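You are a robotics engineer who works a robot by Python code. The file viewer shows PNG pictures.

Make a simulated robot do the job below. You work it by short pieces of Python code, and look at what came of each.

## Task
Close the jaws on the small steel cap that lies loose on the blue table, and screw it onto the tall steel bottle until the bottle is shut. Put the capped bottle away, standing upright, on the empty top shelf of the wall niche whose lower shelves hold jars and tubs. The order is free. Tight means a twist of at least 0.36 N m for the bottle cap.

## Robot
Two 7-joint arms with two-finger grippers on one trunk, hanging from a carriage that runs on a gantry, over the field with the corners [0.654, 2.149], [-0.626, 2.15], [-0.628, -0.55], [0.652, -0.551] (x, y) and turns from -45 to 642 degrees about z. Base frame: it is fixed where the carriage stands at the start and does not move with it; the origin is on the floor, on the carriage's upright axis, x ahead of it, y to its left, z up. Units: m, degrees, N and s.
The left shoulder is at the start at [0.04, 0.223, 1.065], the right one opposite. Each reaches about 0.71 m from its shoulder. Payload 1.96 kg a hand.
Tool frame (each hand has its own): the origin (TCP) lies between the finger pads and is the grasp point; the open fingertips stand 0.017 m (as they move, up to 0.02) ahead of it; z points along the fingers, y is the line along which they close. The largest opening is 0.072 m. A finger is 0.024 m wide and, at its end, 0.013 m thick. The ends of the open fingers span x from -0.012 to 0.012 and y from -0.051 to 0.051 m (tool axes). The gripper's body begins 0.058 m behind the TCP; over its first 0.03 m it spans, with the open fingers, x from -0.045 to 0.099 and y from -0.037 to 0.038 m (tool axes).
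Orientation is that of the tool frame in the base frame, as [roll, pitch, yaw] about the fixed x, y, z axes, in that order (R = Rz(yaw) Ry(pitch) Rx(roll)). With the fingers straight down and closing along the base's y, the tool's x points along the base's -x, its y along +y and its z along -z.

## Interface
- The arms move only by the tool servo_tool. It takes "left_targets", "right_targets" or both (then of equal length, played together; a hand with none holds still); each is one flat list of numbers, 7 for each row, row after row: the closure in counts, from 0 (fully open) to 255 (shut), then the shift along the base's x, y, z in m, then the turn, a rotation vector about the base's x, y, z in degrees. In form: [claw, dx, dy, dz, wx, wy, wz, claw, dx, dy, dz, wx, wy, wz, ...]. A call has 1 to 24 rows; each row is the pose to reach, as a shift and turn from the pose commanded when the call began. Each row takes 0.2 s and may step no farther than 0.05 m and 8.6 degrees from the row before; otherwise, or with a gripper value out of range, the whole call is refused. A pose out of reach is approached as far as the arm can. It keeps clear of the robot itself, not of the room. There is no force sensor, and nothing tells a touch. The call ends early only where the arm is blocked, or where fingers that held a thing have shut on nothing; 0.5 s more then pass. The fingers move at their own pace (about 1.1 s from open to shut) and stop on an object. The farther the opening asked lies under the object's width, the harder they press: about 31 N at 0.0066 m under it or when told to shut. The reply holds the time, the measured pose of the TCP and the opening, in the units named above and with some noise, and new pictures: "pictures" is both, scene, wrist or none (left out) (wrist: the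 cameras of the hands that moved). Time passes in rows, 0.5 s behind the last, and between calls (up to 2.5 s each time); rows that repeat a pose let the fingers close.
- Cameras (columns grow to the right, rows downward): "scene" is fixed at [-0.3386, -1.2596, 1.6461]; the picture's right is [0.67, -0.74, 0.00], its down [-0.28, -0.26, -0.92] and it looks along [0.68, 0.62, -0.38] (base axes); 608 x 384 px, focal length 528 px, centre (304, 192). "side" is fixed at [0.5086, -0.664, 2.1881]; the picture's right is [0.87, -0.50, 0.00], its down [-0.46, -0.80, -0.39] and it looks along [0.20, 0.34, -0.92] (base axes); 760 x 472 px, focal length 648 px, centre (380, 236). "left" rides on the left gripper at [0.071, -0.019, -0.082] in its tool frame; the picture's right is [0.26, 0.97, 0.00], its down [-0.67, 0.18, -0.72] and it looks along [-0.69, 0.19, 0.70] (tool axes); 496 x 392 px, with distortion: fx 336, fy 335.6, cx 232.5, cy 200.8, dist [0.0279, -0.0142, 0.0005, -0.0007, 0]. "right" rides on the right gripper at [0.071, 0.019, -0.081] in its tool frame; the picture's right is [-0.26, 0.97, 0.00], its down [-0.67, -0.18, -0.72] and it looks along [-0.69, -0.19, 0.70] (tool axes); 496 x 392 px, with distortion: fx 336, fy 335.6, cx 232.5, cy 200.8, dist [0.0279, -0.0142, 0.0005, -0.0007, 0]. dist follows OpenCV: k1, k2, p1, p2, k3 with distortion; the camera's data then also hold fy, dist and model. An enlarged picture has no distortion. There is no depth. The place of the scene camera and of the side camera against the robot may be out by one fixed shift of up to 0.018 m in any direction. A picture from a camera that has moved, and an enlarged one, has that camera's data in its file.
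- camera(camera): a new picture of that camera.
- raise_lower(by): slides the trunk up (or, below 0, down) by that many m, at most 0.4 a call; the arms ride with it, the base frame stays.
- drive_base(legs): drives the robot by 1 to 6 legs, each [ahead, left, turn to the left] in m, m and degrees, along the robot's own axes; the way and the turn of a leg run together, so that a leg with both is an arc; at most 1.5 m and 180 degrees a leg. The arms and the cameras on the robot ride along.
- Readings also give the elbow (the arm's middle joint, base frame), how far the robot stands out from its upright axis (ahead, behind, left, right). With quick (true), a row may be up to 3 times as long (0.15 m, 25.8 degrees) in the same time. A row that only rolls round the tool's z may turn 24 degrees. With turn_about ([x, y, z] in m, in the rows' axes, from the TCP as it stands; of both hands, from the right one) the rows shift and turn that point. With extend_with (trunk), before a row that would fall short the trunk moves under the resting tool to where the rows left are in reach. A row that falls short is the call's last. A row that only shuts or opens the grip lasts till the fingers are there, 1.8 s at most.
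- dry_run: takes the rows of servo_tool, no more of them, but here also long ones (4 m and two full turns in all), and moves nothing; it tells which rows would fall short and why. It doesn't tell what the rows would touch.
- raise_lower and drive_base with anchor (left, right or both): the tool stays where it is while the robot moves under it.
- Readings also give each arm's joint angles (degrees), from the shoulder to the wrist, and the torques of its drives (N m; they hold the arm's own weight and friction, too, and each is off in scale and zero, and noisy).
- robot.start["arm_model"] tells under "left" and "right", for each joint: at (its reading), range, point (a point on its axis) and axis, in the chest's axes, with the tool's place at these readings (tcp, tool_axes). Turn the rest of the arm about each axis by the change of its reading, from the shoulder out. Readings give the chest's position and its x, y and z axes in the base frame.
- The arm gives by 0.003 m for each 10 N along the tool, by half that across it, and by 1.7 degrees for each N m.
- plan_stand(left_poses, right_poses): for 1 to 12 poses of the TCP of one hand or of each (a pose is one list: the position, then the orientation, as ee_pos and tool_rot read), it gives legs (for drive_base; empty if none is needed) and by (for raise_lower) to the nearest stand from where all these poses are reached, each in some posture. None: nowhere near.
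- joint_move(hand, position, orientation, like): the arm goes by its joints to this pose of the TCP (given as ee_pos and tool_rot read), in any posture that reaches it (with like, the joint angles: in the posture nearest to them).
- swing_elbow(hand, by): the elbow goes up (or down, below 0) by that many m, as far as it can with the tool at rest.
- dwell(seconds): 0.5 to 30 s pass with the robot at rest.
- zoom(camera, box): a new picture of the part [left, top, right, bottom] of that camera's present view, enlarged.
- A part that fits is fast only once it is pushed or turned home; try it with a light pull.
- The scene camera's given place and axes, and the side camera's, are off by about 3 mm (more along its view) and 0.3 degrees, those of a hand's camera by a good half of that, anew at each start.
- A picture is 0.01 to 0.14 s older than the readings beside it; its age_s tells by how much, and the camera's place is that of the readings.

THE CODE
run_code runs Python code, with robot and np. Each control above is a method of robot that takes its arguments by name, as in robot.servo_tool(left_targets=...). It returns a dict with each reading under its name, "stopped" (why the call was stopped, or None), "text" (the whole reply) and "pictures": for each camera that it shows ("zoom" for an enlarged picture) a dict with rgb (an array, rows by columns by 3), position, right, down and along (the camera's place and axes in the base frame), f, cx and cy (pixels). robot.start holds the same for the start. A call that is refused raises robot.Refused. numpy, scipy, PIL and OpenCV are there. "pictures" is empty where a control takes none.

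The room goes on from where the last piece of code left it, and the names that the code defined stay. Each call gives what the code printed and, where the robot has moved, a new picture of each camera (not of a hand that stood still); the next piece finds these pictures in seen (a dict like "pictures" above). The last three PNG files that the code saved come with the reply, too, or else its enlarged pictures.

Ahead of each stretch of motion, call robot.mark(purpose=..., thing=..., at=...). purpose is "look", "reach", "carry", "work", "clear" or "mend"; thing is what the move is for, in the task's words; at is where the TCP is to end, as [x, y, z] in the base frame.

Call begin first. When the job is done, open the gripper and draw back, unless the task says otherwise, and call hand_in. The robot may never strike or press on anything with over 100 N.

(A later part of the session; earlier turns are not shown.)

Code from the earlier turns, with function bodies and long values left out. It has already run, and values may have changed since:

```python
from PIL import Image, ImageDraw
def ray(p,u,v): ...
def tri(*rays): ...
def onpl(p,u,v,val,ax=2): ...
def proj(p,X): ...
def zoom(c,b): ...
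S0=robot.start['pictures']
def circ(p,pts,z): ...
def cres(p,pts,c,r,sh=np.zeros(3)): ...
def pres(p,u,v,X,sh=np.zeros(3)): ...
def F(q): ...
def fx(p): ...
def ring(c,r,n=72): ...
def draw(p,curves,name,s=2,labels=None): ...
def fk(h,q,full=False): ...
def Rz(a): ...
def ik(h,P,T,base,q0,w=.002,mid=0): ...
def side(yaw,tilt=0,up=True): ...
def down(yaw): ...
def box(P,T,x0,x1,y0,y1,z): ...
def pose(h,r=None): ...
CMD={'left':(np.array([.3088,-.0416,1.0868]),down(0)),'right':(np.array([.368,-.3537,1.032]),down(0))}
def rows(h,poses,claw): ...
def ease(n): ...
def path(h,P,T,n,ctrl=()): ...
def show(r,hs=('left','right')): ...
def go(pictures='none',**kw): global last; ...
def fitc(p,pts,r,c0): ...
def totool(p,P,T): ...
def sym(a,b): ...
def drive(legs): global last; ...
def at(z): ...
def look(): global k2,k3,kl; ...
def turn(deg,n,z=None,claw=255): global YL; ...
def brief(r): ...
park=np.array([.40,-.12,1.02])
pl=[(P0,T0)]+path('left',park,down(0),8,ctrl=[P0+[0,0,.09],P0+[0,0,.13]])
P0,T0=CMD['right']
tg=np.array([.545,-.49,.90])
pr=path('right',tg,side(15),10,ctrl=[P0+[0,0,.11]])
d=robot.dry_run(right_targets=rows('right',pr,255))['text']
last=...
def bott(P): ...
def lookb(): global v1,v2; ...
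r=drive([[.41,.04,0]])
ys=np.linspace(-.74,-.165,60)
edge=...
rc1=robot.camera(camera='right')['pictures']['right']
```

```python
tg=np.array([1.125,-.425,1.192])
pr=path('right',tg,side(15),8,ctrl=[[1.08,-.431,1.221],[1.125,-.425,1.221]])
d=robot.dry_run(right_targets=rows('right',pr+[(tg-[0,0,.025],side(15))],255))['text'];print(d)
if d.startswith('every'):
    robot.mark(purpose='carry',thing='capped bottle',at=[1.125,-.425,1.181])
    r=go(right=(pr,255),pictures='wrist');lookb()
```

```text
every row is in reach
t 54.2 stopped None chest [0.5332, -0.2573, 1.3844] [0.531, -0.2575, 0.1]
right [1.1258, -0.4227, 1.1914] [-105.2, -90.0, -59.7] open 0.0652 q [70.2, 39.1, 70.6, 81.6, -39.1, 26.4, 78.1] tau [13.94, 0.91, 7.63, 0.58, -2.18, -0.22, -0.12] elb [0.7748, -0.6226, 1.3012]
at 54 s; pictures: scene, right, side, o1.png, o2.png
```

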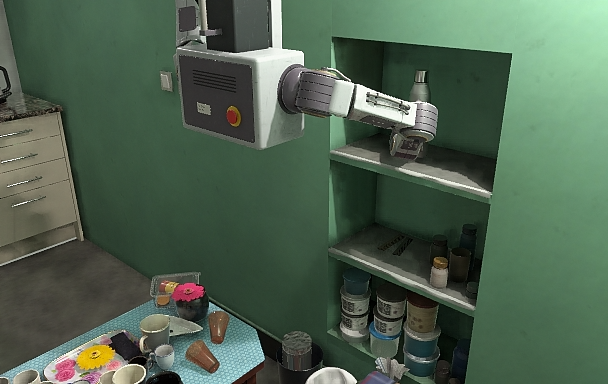

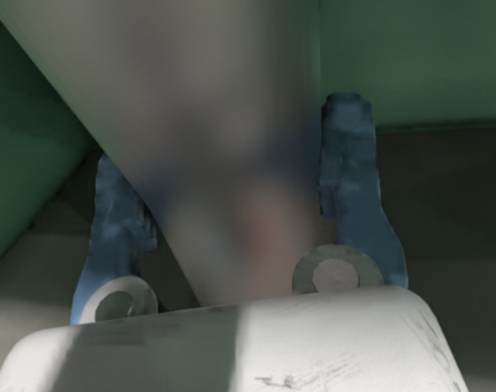

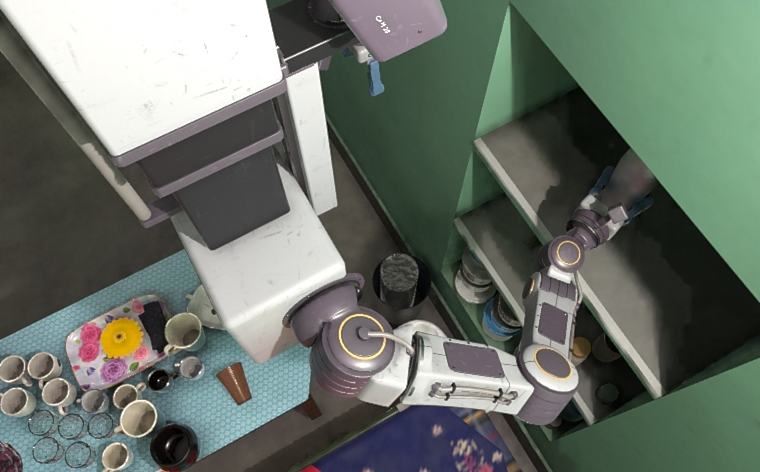

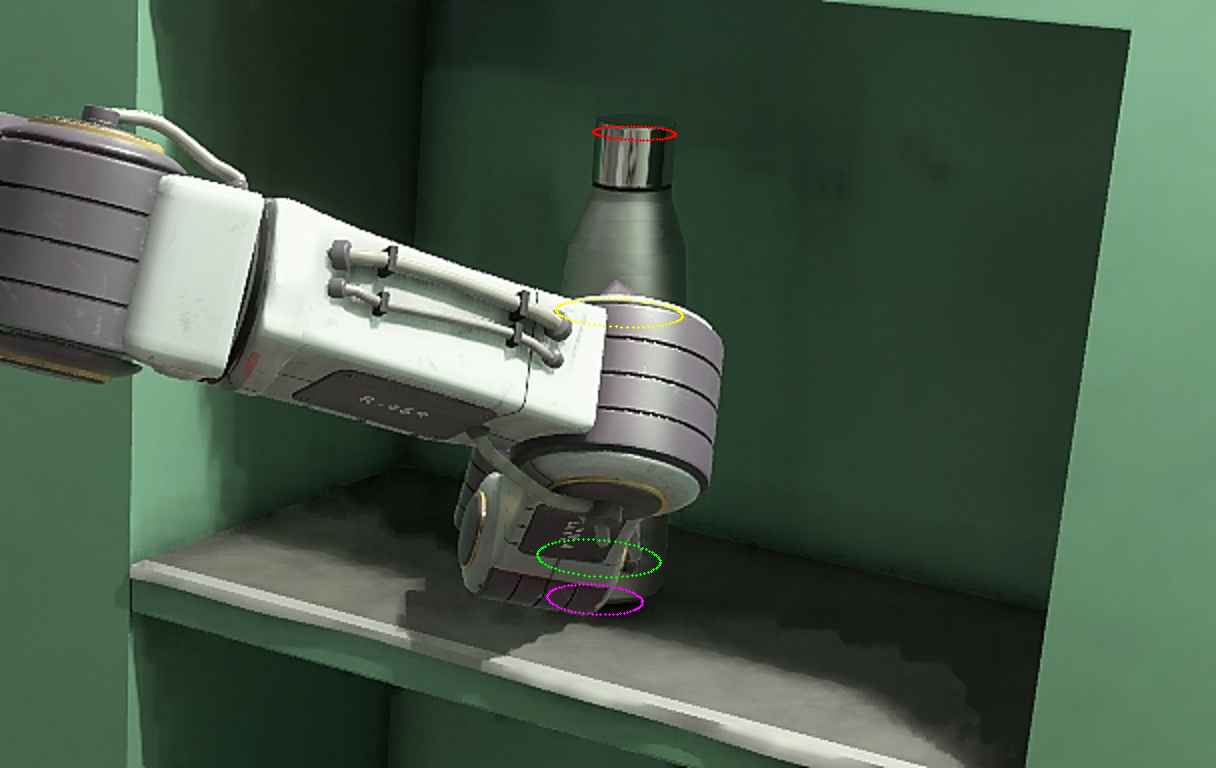

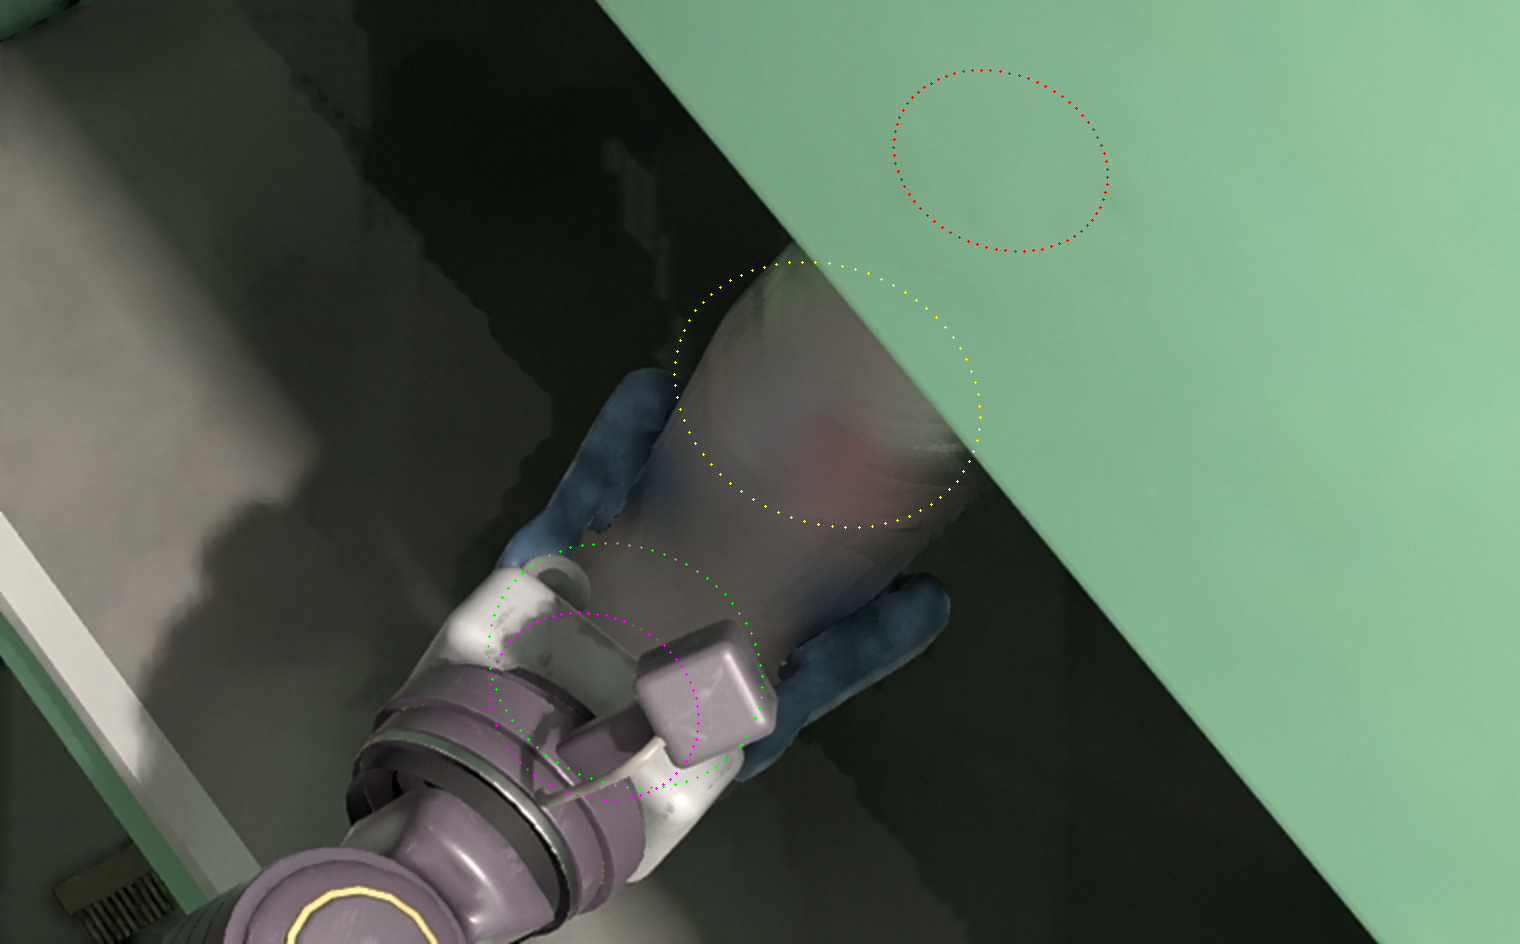

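```python
def Jz(h,q):
    q=np.array(q,float);p0=fk(h,q)[0];return np.array([(fk(h,q+np.eye(7)[i]*.01)[0]-p0)[2]/np.radians(.01) for i in range(7)])
tb=np.array(last['right_joint torques']);sg=np.array([.4,.4,.2,.3,.1,.1,.05])
def Fz(r):
    J=Jz('right',r['right_joint angles'])/sg;return -float(J@((np.array(r['right_joint torques'])-tb)/sg)/(J@J))
for z in(1.184,1.1805,1.177,1.174,1.171,1.168):
    r=go(right=([(np.array([1.125,-.425,z]),side(15))],255));f=Fz(r);print('  cmd',z,'Fz',round(f,1))
    if f>2.8 or r['stopped']:break
lookb()
```

```text
t 54.9 stopped None chest [0.5332, -0.2573, 1.3844] [0.531, -0.2575, 0.1]
right [1.1233, -0.4239, 1.1843] [-117.7, -89.9, -47.1] open 0.0652 q [69.3, 38.4, 70.3, 80.2, -40.1, 25.8, 78.2] tau [13.95, 0.92, 7.26, 0.61, -2.34, -0.32, -0.14] elb [0.7746, -0.6197, 1.2964]
  cmd 1.184 Fz -0.0
t 55.6 stopped None chest [0.5332, -0.2573, 1.3844] [0.531, -0.2575, 0.1]
right [1.1248, -0.4241, 1.1803] [-139.5, -90.0, -25.2] open 0.0652 q [68.7, 38.0, 70.1, 79.3, -40.5, 25.5, 78.3] tau [14.2, 0.87, 7.59, 0.4, -2.35, -0.33, -0.08] elb [0.7749, -0.62, 1.2928]
  cmd 1.1805 Fz -0.4
t 56.1 stopped None chest [0.5333, -0.2573, 1.3844] [0.5309, -0.2575, 0.1]
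right [1.1245, -0.4242, 1.1782] [-96.8, -89.9, -68.0] open 0.0652 q [68.4, 37.7, 70.1, 78.7, -40.9, 25.2, 78.5] tau [13.37, 1.48, 6.42, 1.07, -1.59, -0.17, -0.15] elb [0.7787, -0.6192, 1.2926]
  cmd 1.177 Fz 2.5
t 56.7 stopped None chest [0.5326, -0.2577, 1.3854] [0.5309, -0.2575, 0.1]
right [1.1246, -0.4244, 1.1782] [-62.3, -89.8, -102.6] open 0.0652 q [68.2, 37.6, 70.0, 78.6, -41.1, 25.1, 78.5] tau [9.23, 1.43, 4.06, -0.27, -0.25, 0.1, -0.36] elb [0.7787, -0.6192, 1.2926]
  cmd 1.174 Fz 9.0
at 57 s; pictures: scene, right, side, o1.png, o2.png
```

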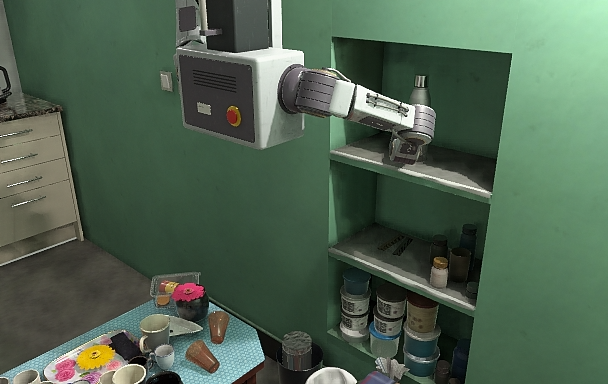

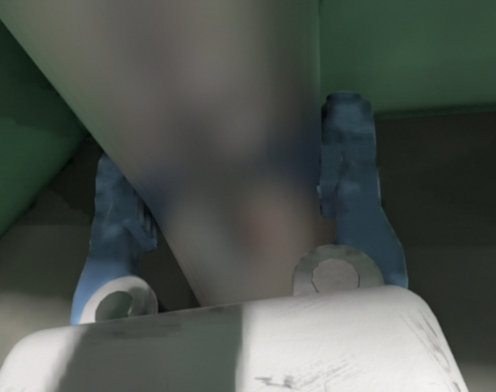

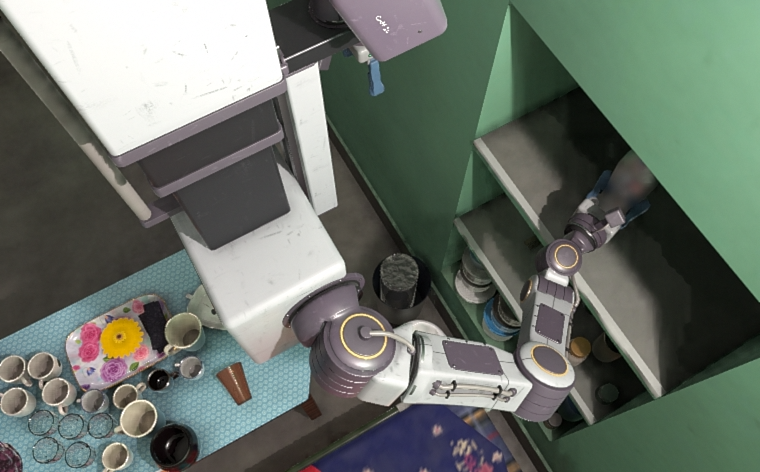

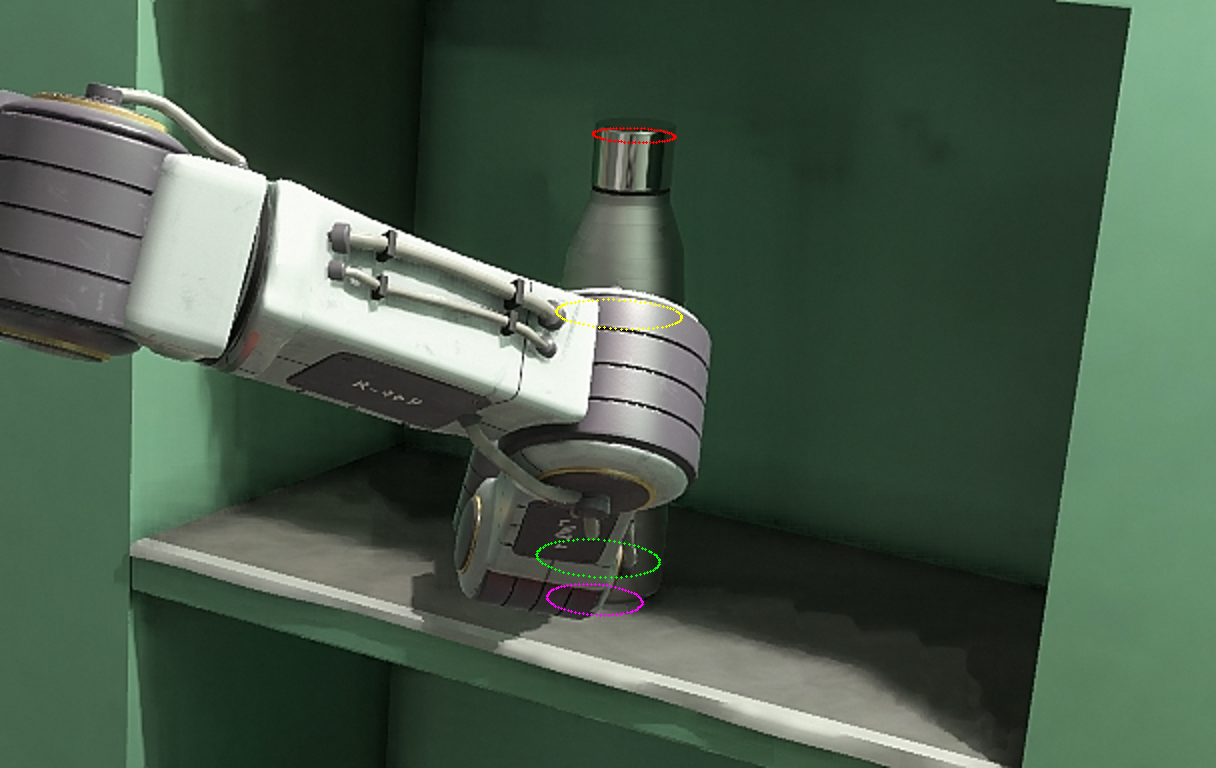

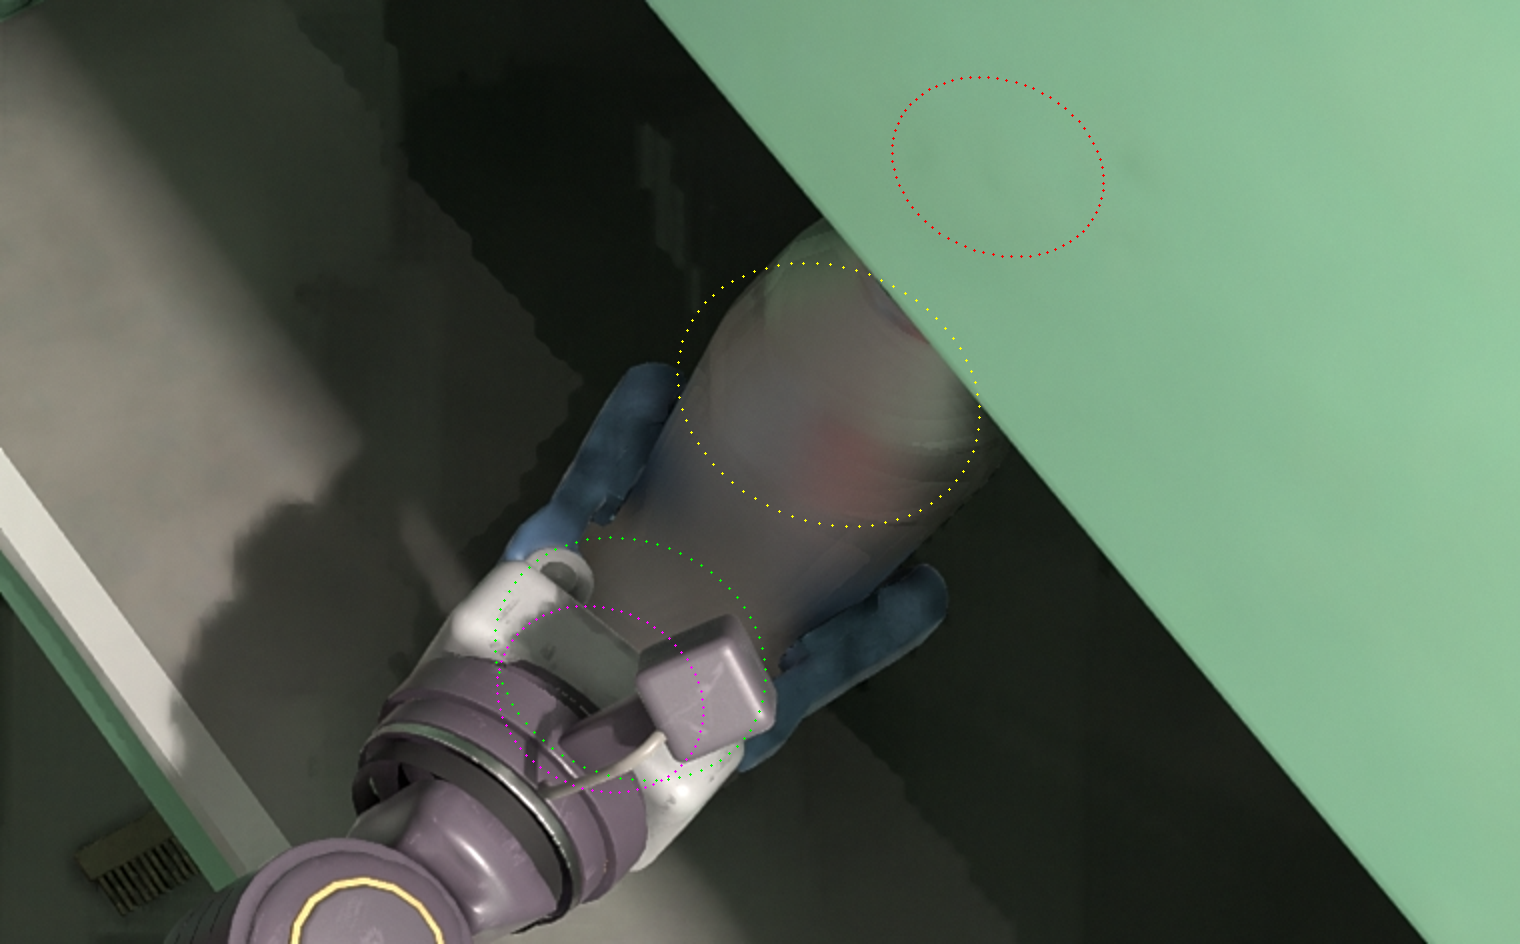

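```python
u=Rz(15)@np.array([1.,0,0]);P0=np.array([1.125,-.425,1.1765]);T=side(15)
robot.mark(purpose='clear',thing='capped bottle',at=(P0-u*.175).tolist())
pr=[(P0,T),(P0,T)]+[(P0-u*s,T) for s in(.006,.018,.038,.068,.105,.145,.175)]
cl=[255,0]+[0]*7
d=robot.dry_run(right_targets=rows('right',pr,cl))['text'];print(d)
if d.startswith('every'):
    r=go(right=(pr,cl),pictures='wrist')
    Pb=np.array([1.128,-.4235,1.178])
    draw(r['pictures']['right'],bott(Pb)[1:],'o1.png')
    draw(fx(zoom('scene',[330,50,510,170])),[],'o2.png');draw(fx(zoom('side',[480,110,720,290])),[],'o3.png')
```

```text
every row is in reach
t 59.3 stopped None chest [0.5325, -0.2576, 1.3855] [0.531, -0.2575, 0.1]
right [0.9552, -0.4691, 1.1766] [45.9, -89.7, 149.3] open 0.0719 q [59.2, 61.3, 58.8, 119.5, -69.5, 22.3, 47.3] tau [7.32, 2.36, 5.35, 2.8, -1.45, -0.74, -0.14] elb [0.6926, -0.6959, 1.2979]
at 59 s; pictures: scene, right, side, o1.png, o2.png, o3.png
```

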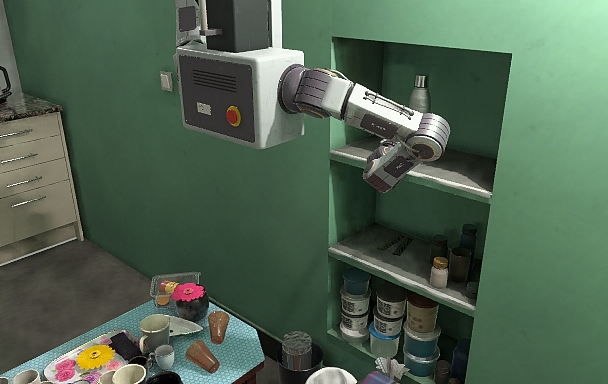

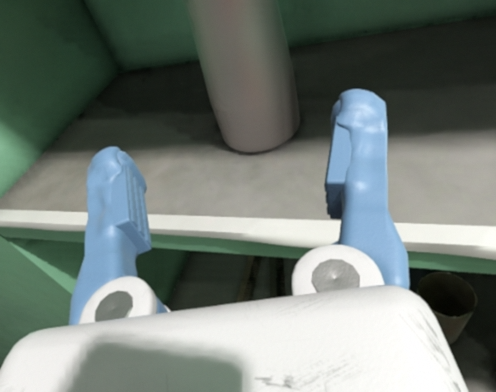

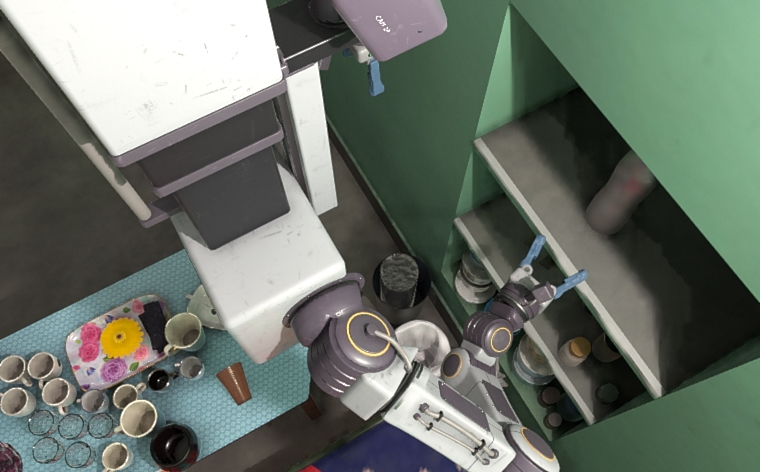

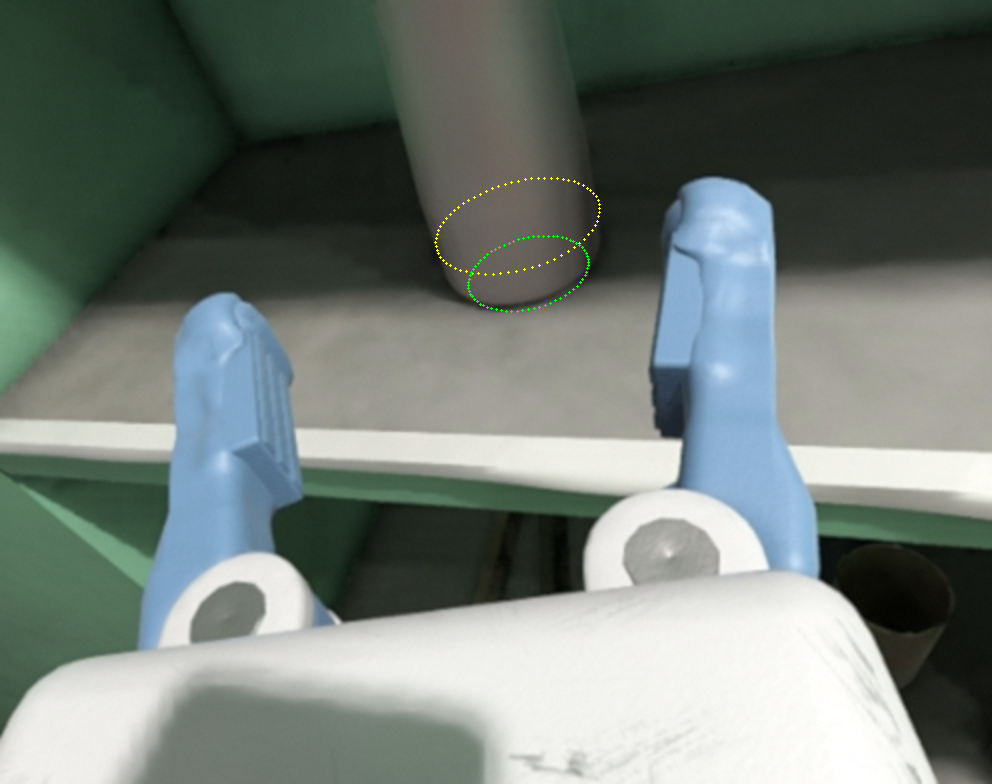

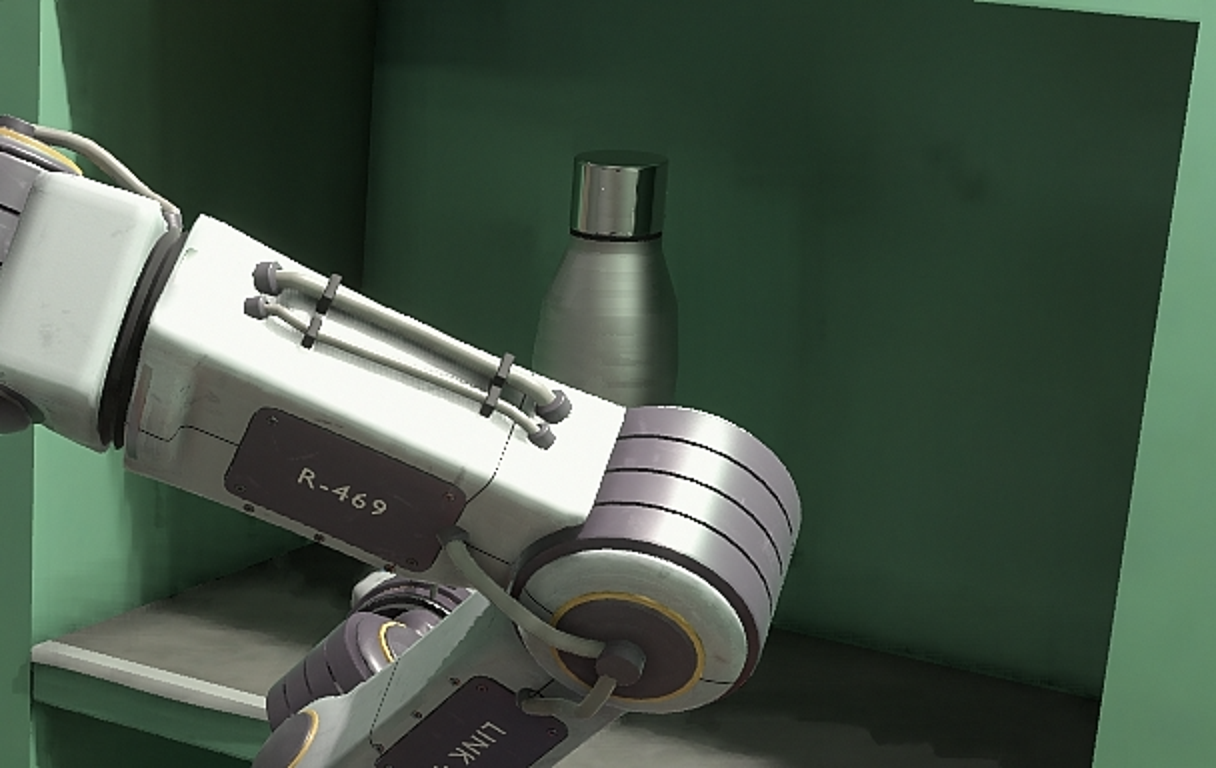

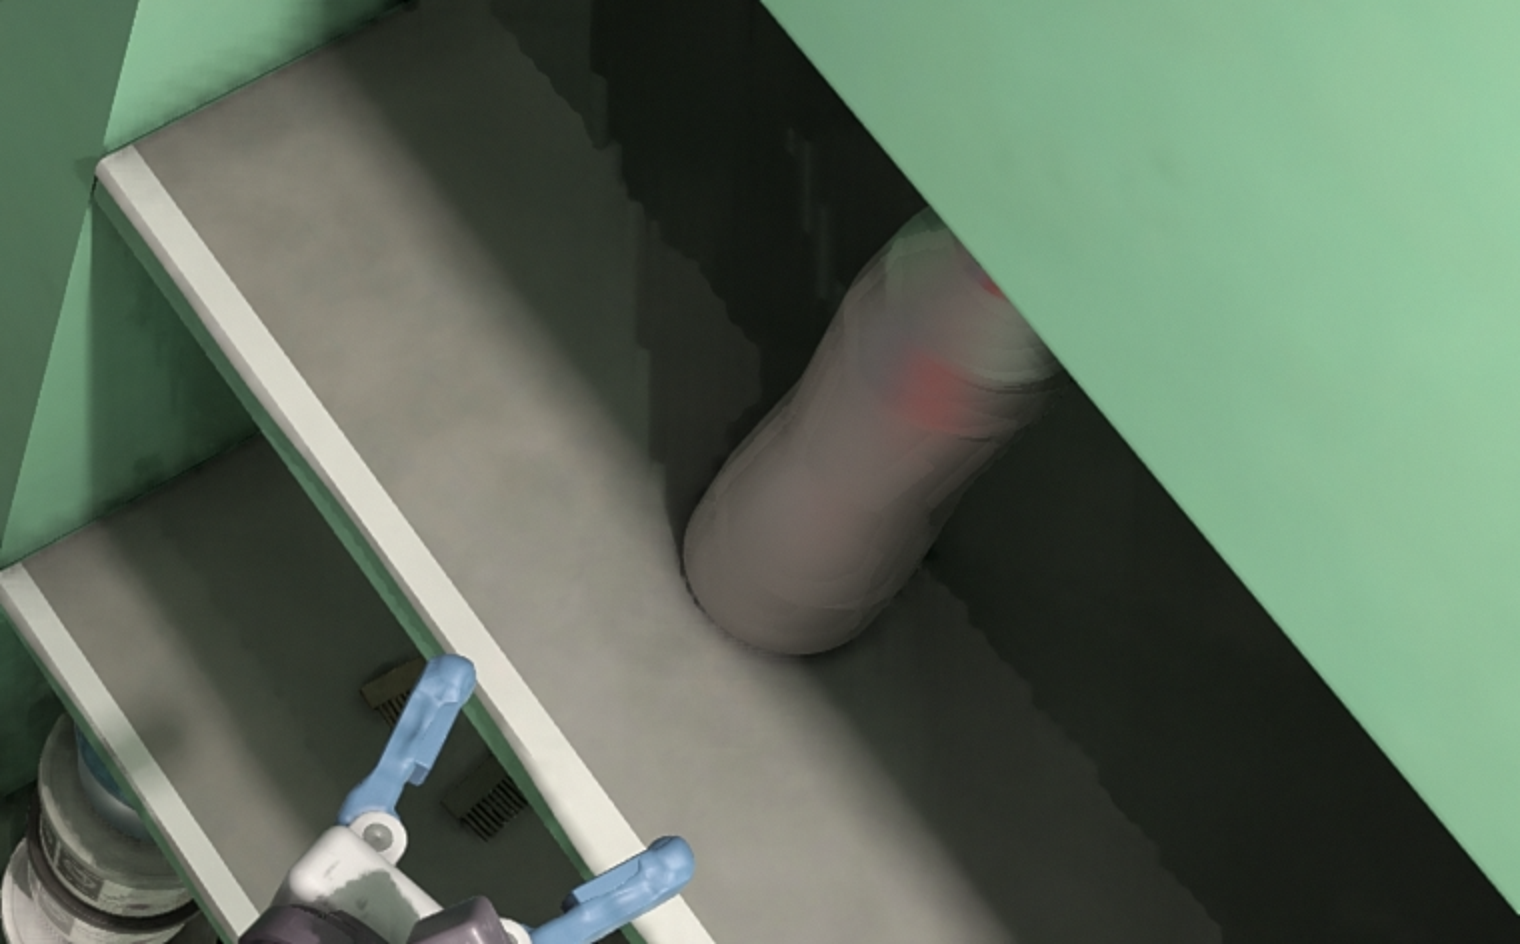

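Request:
hand_in()

```text
Handed in.
```

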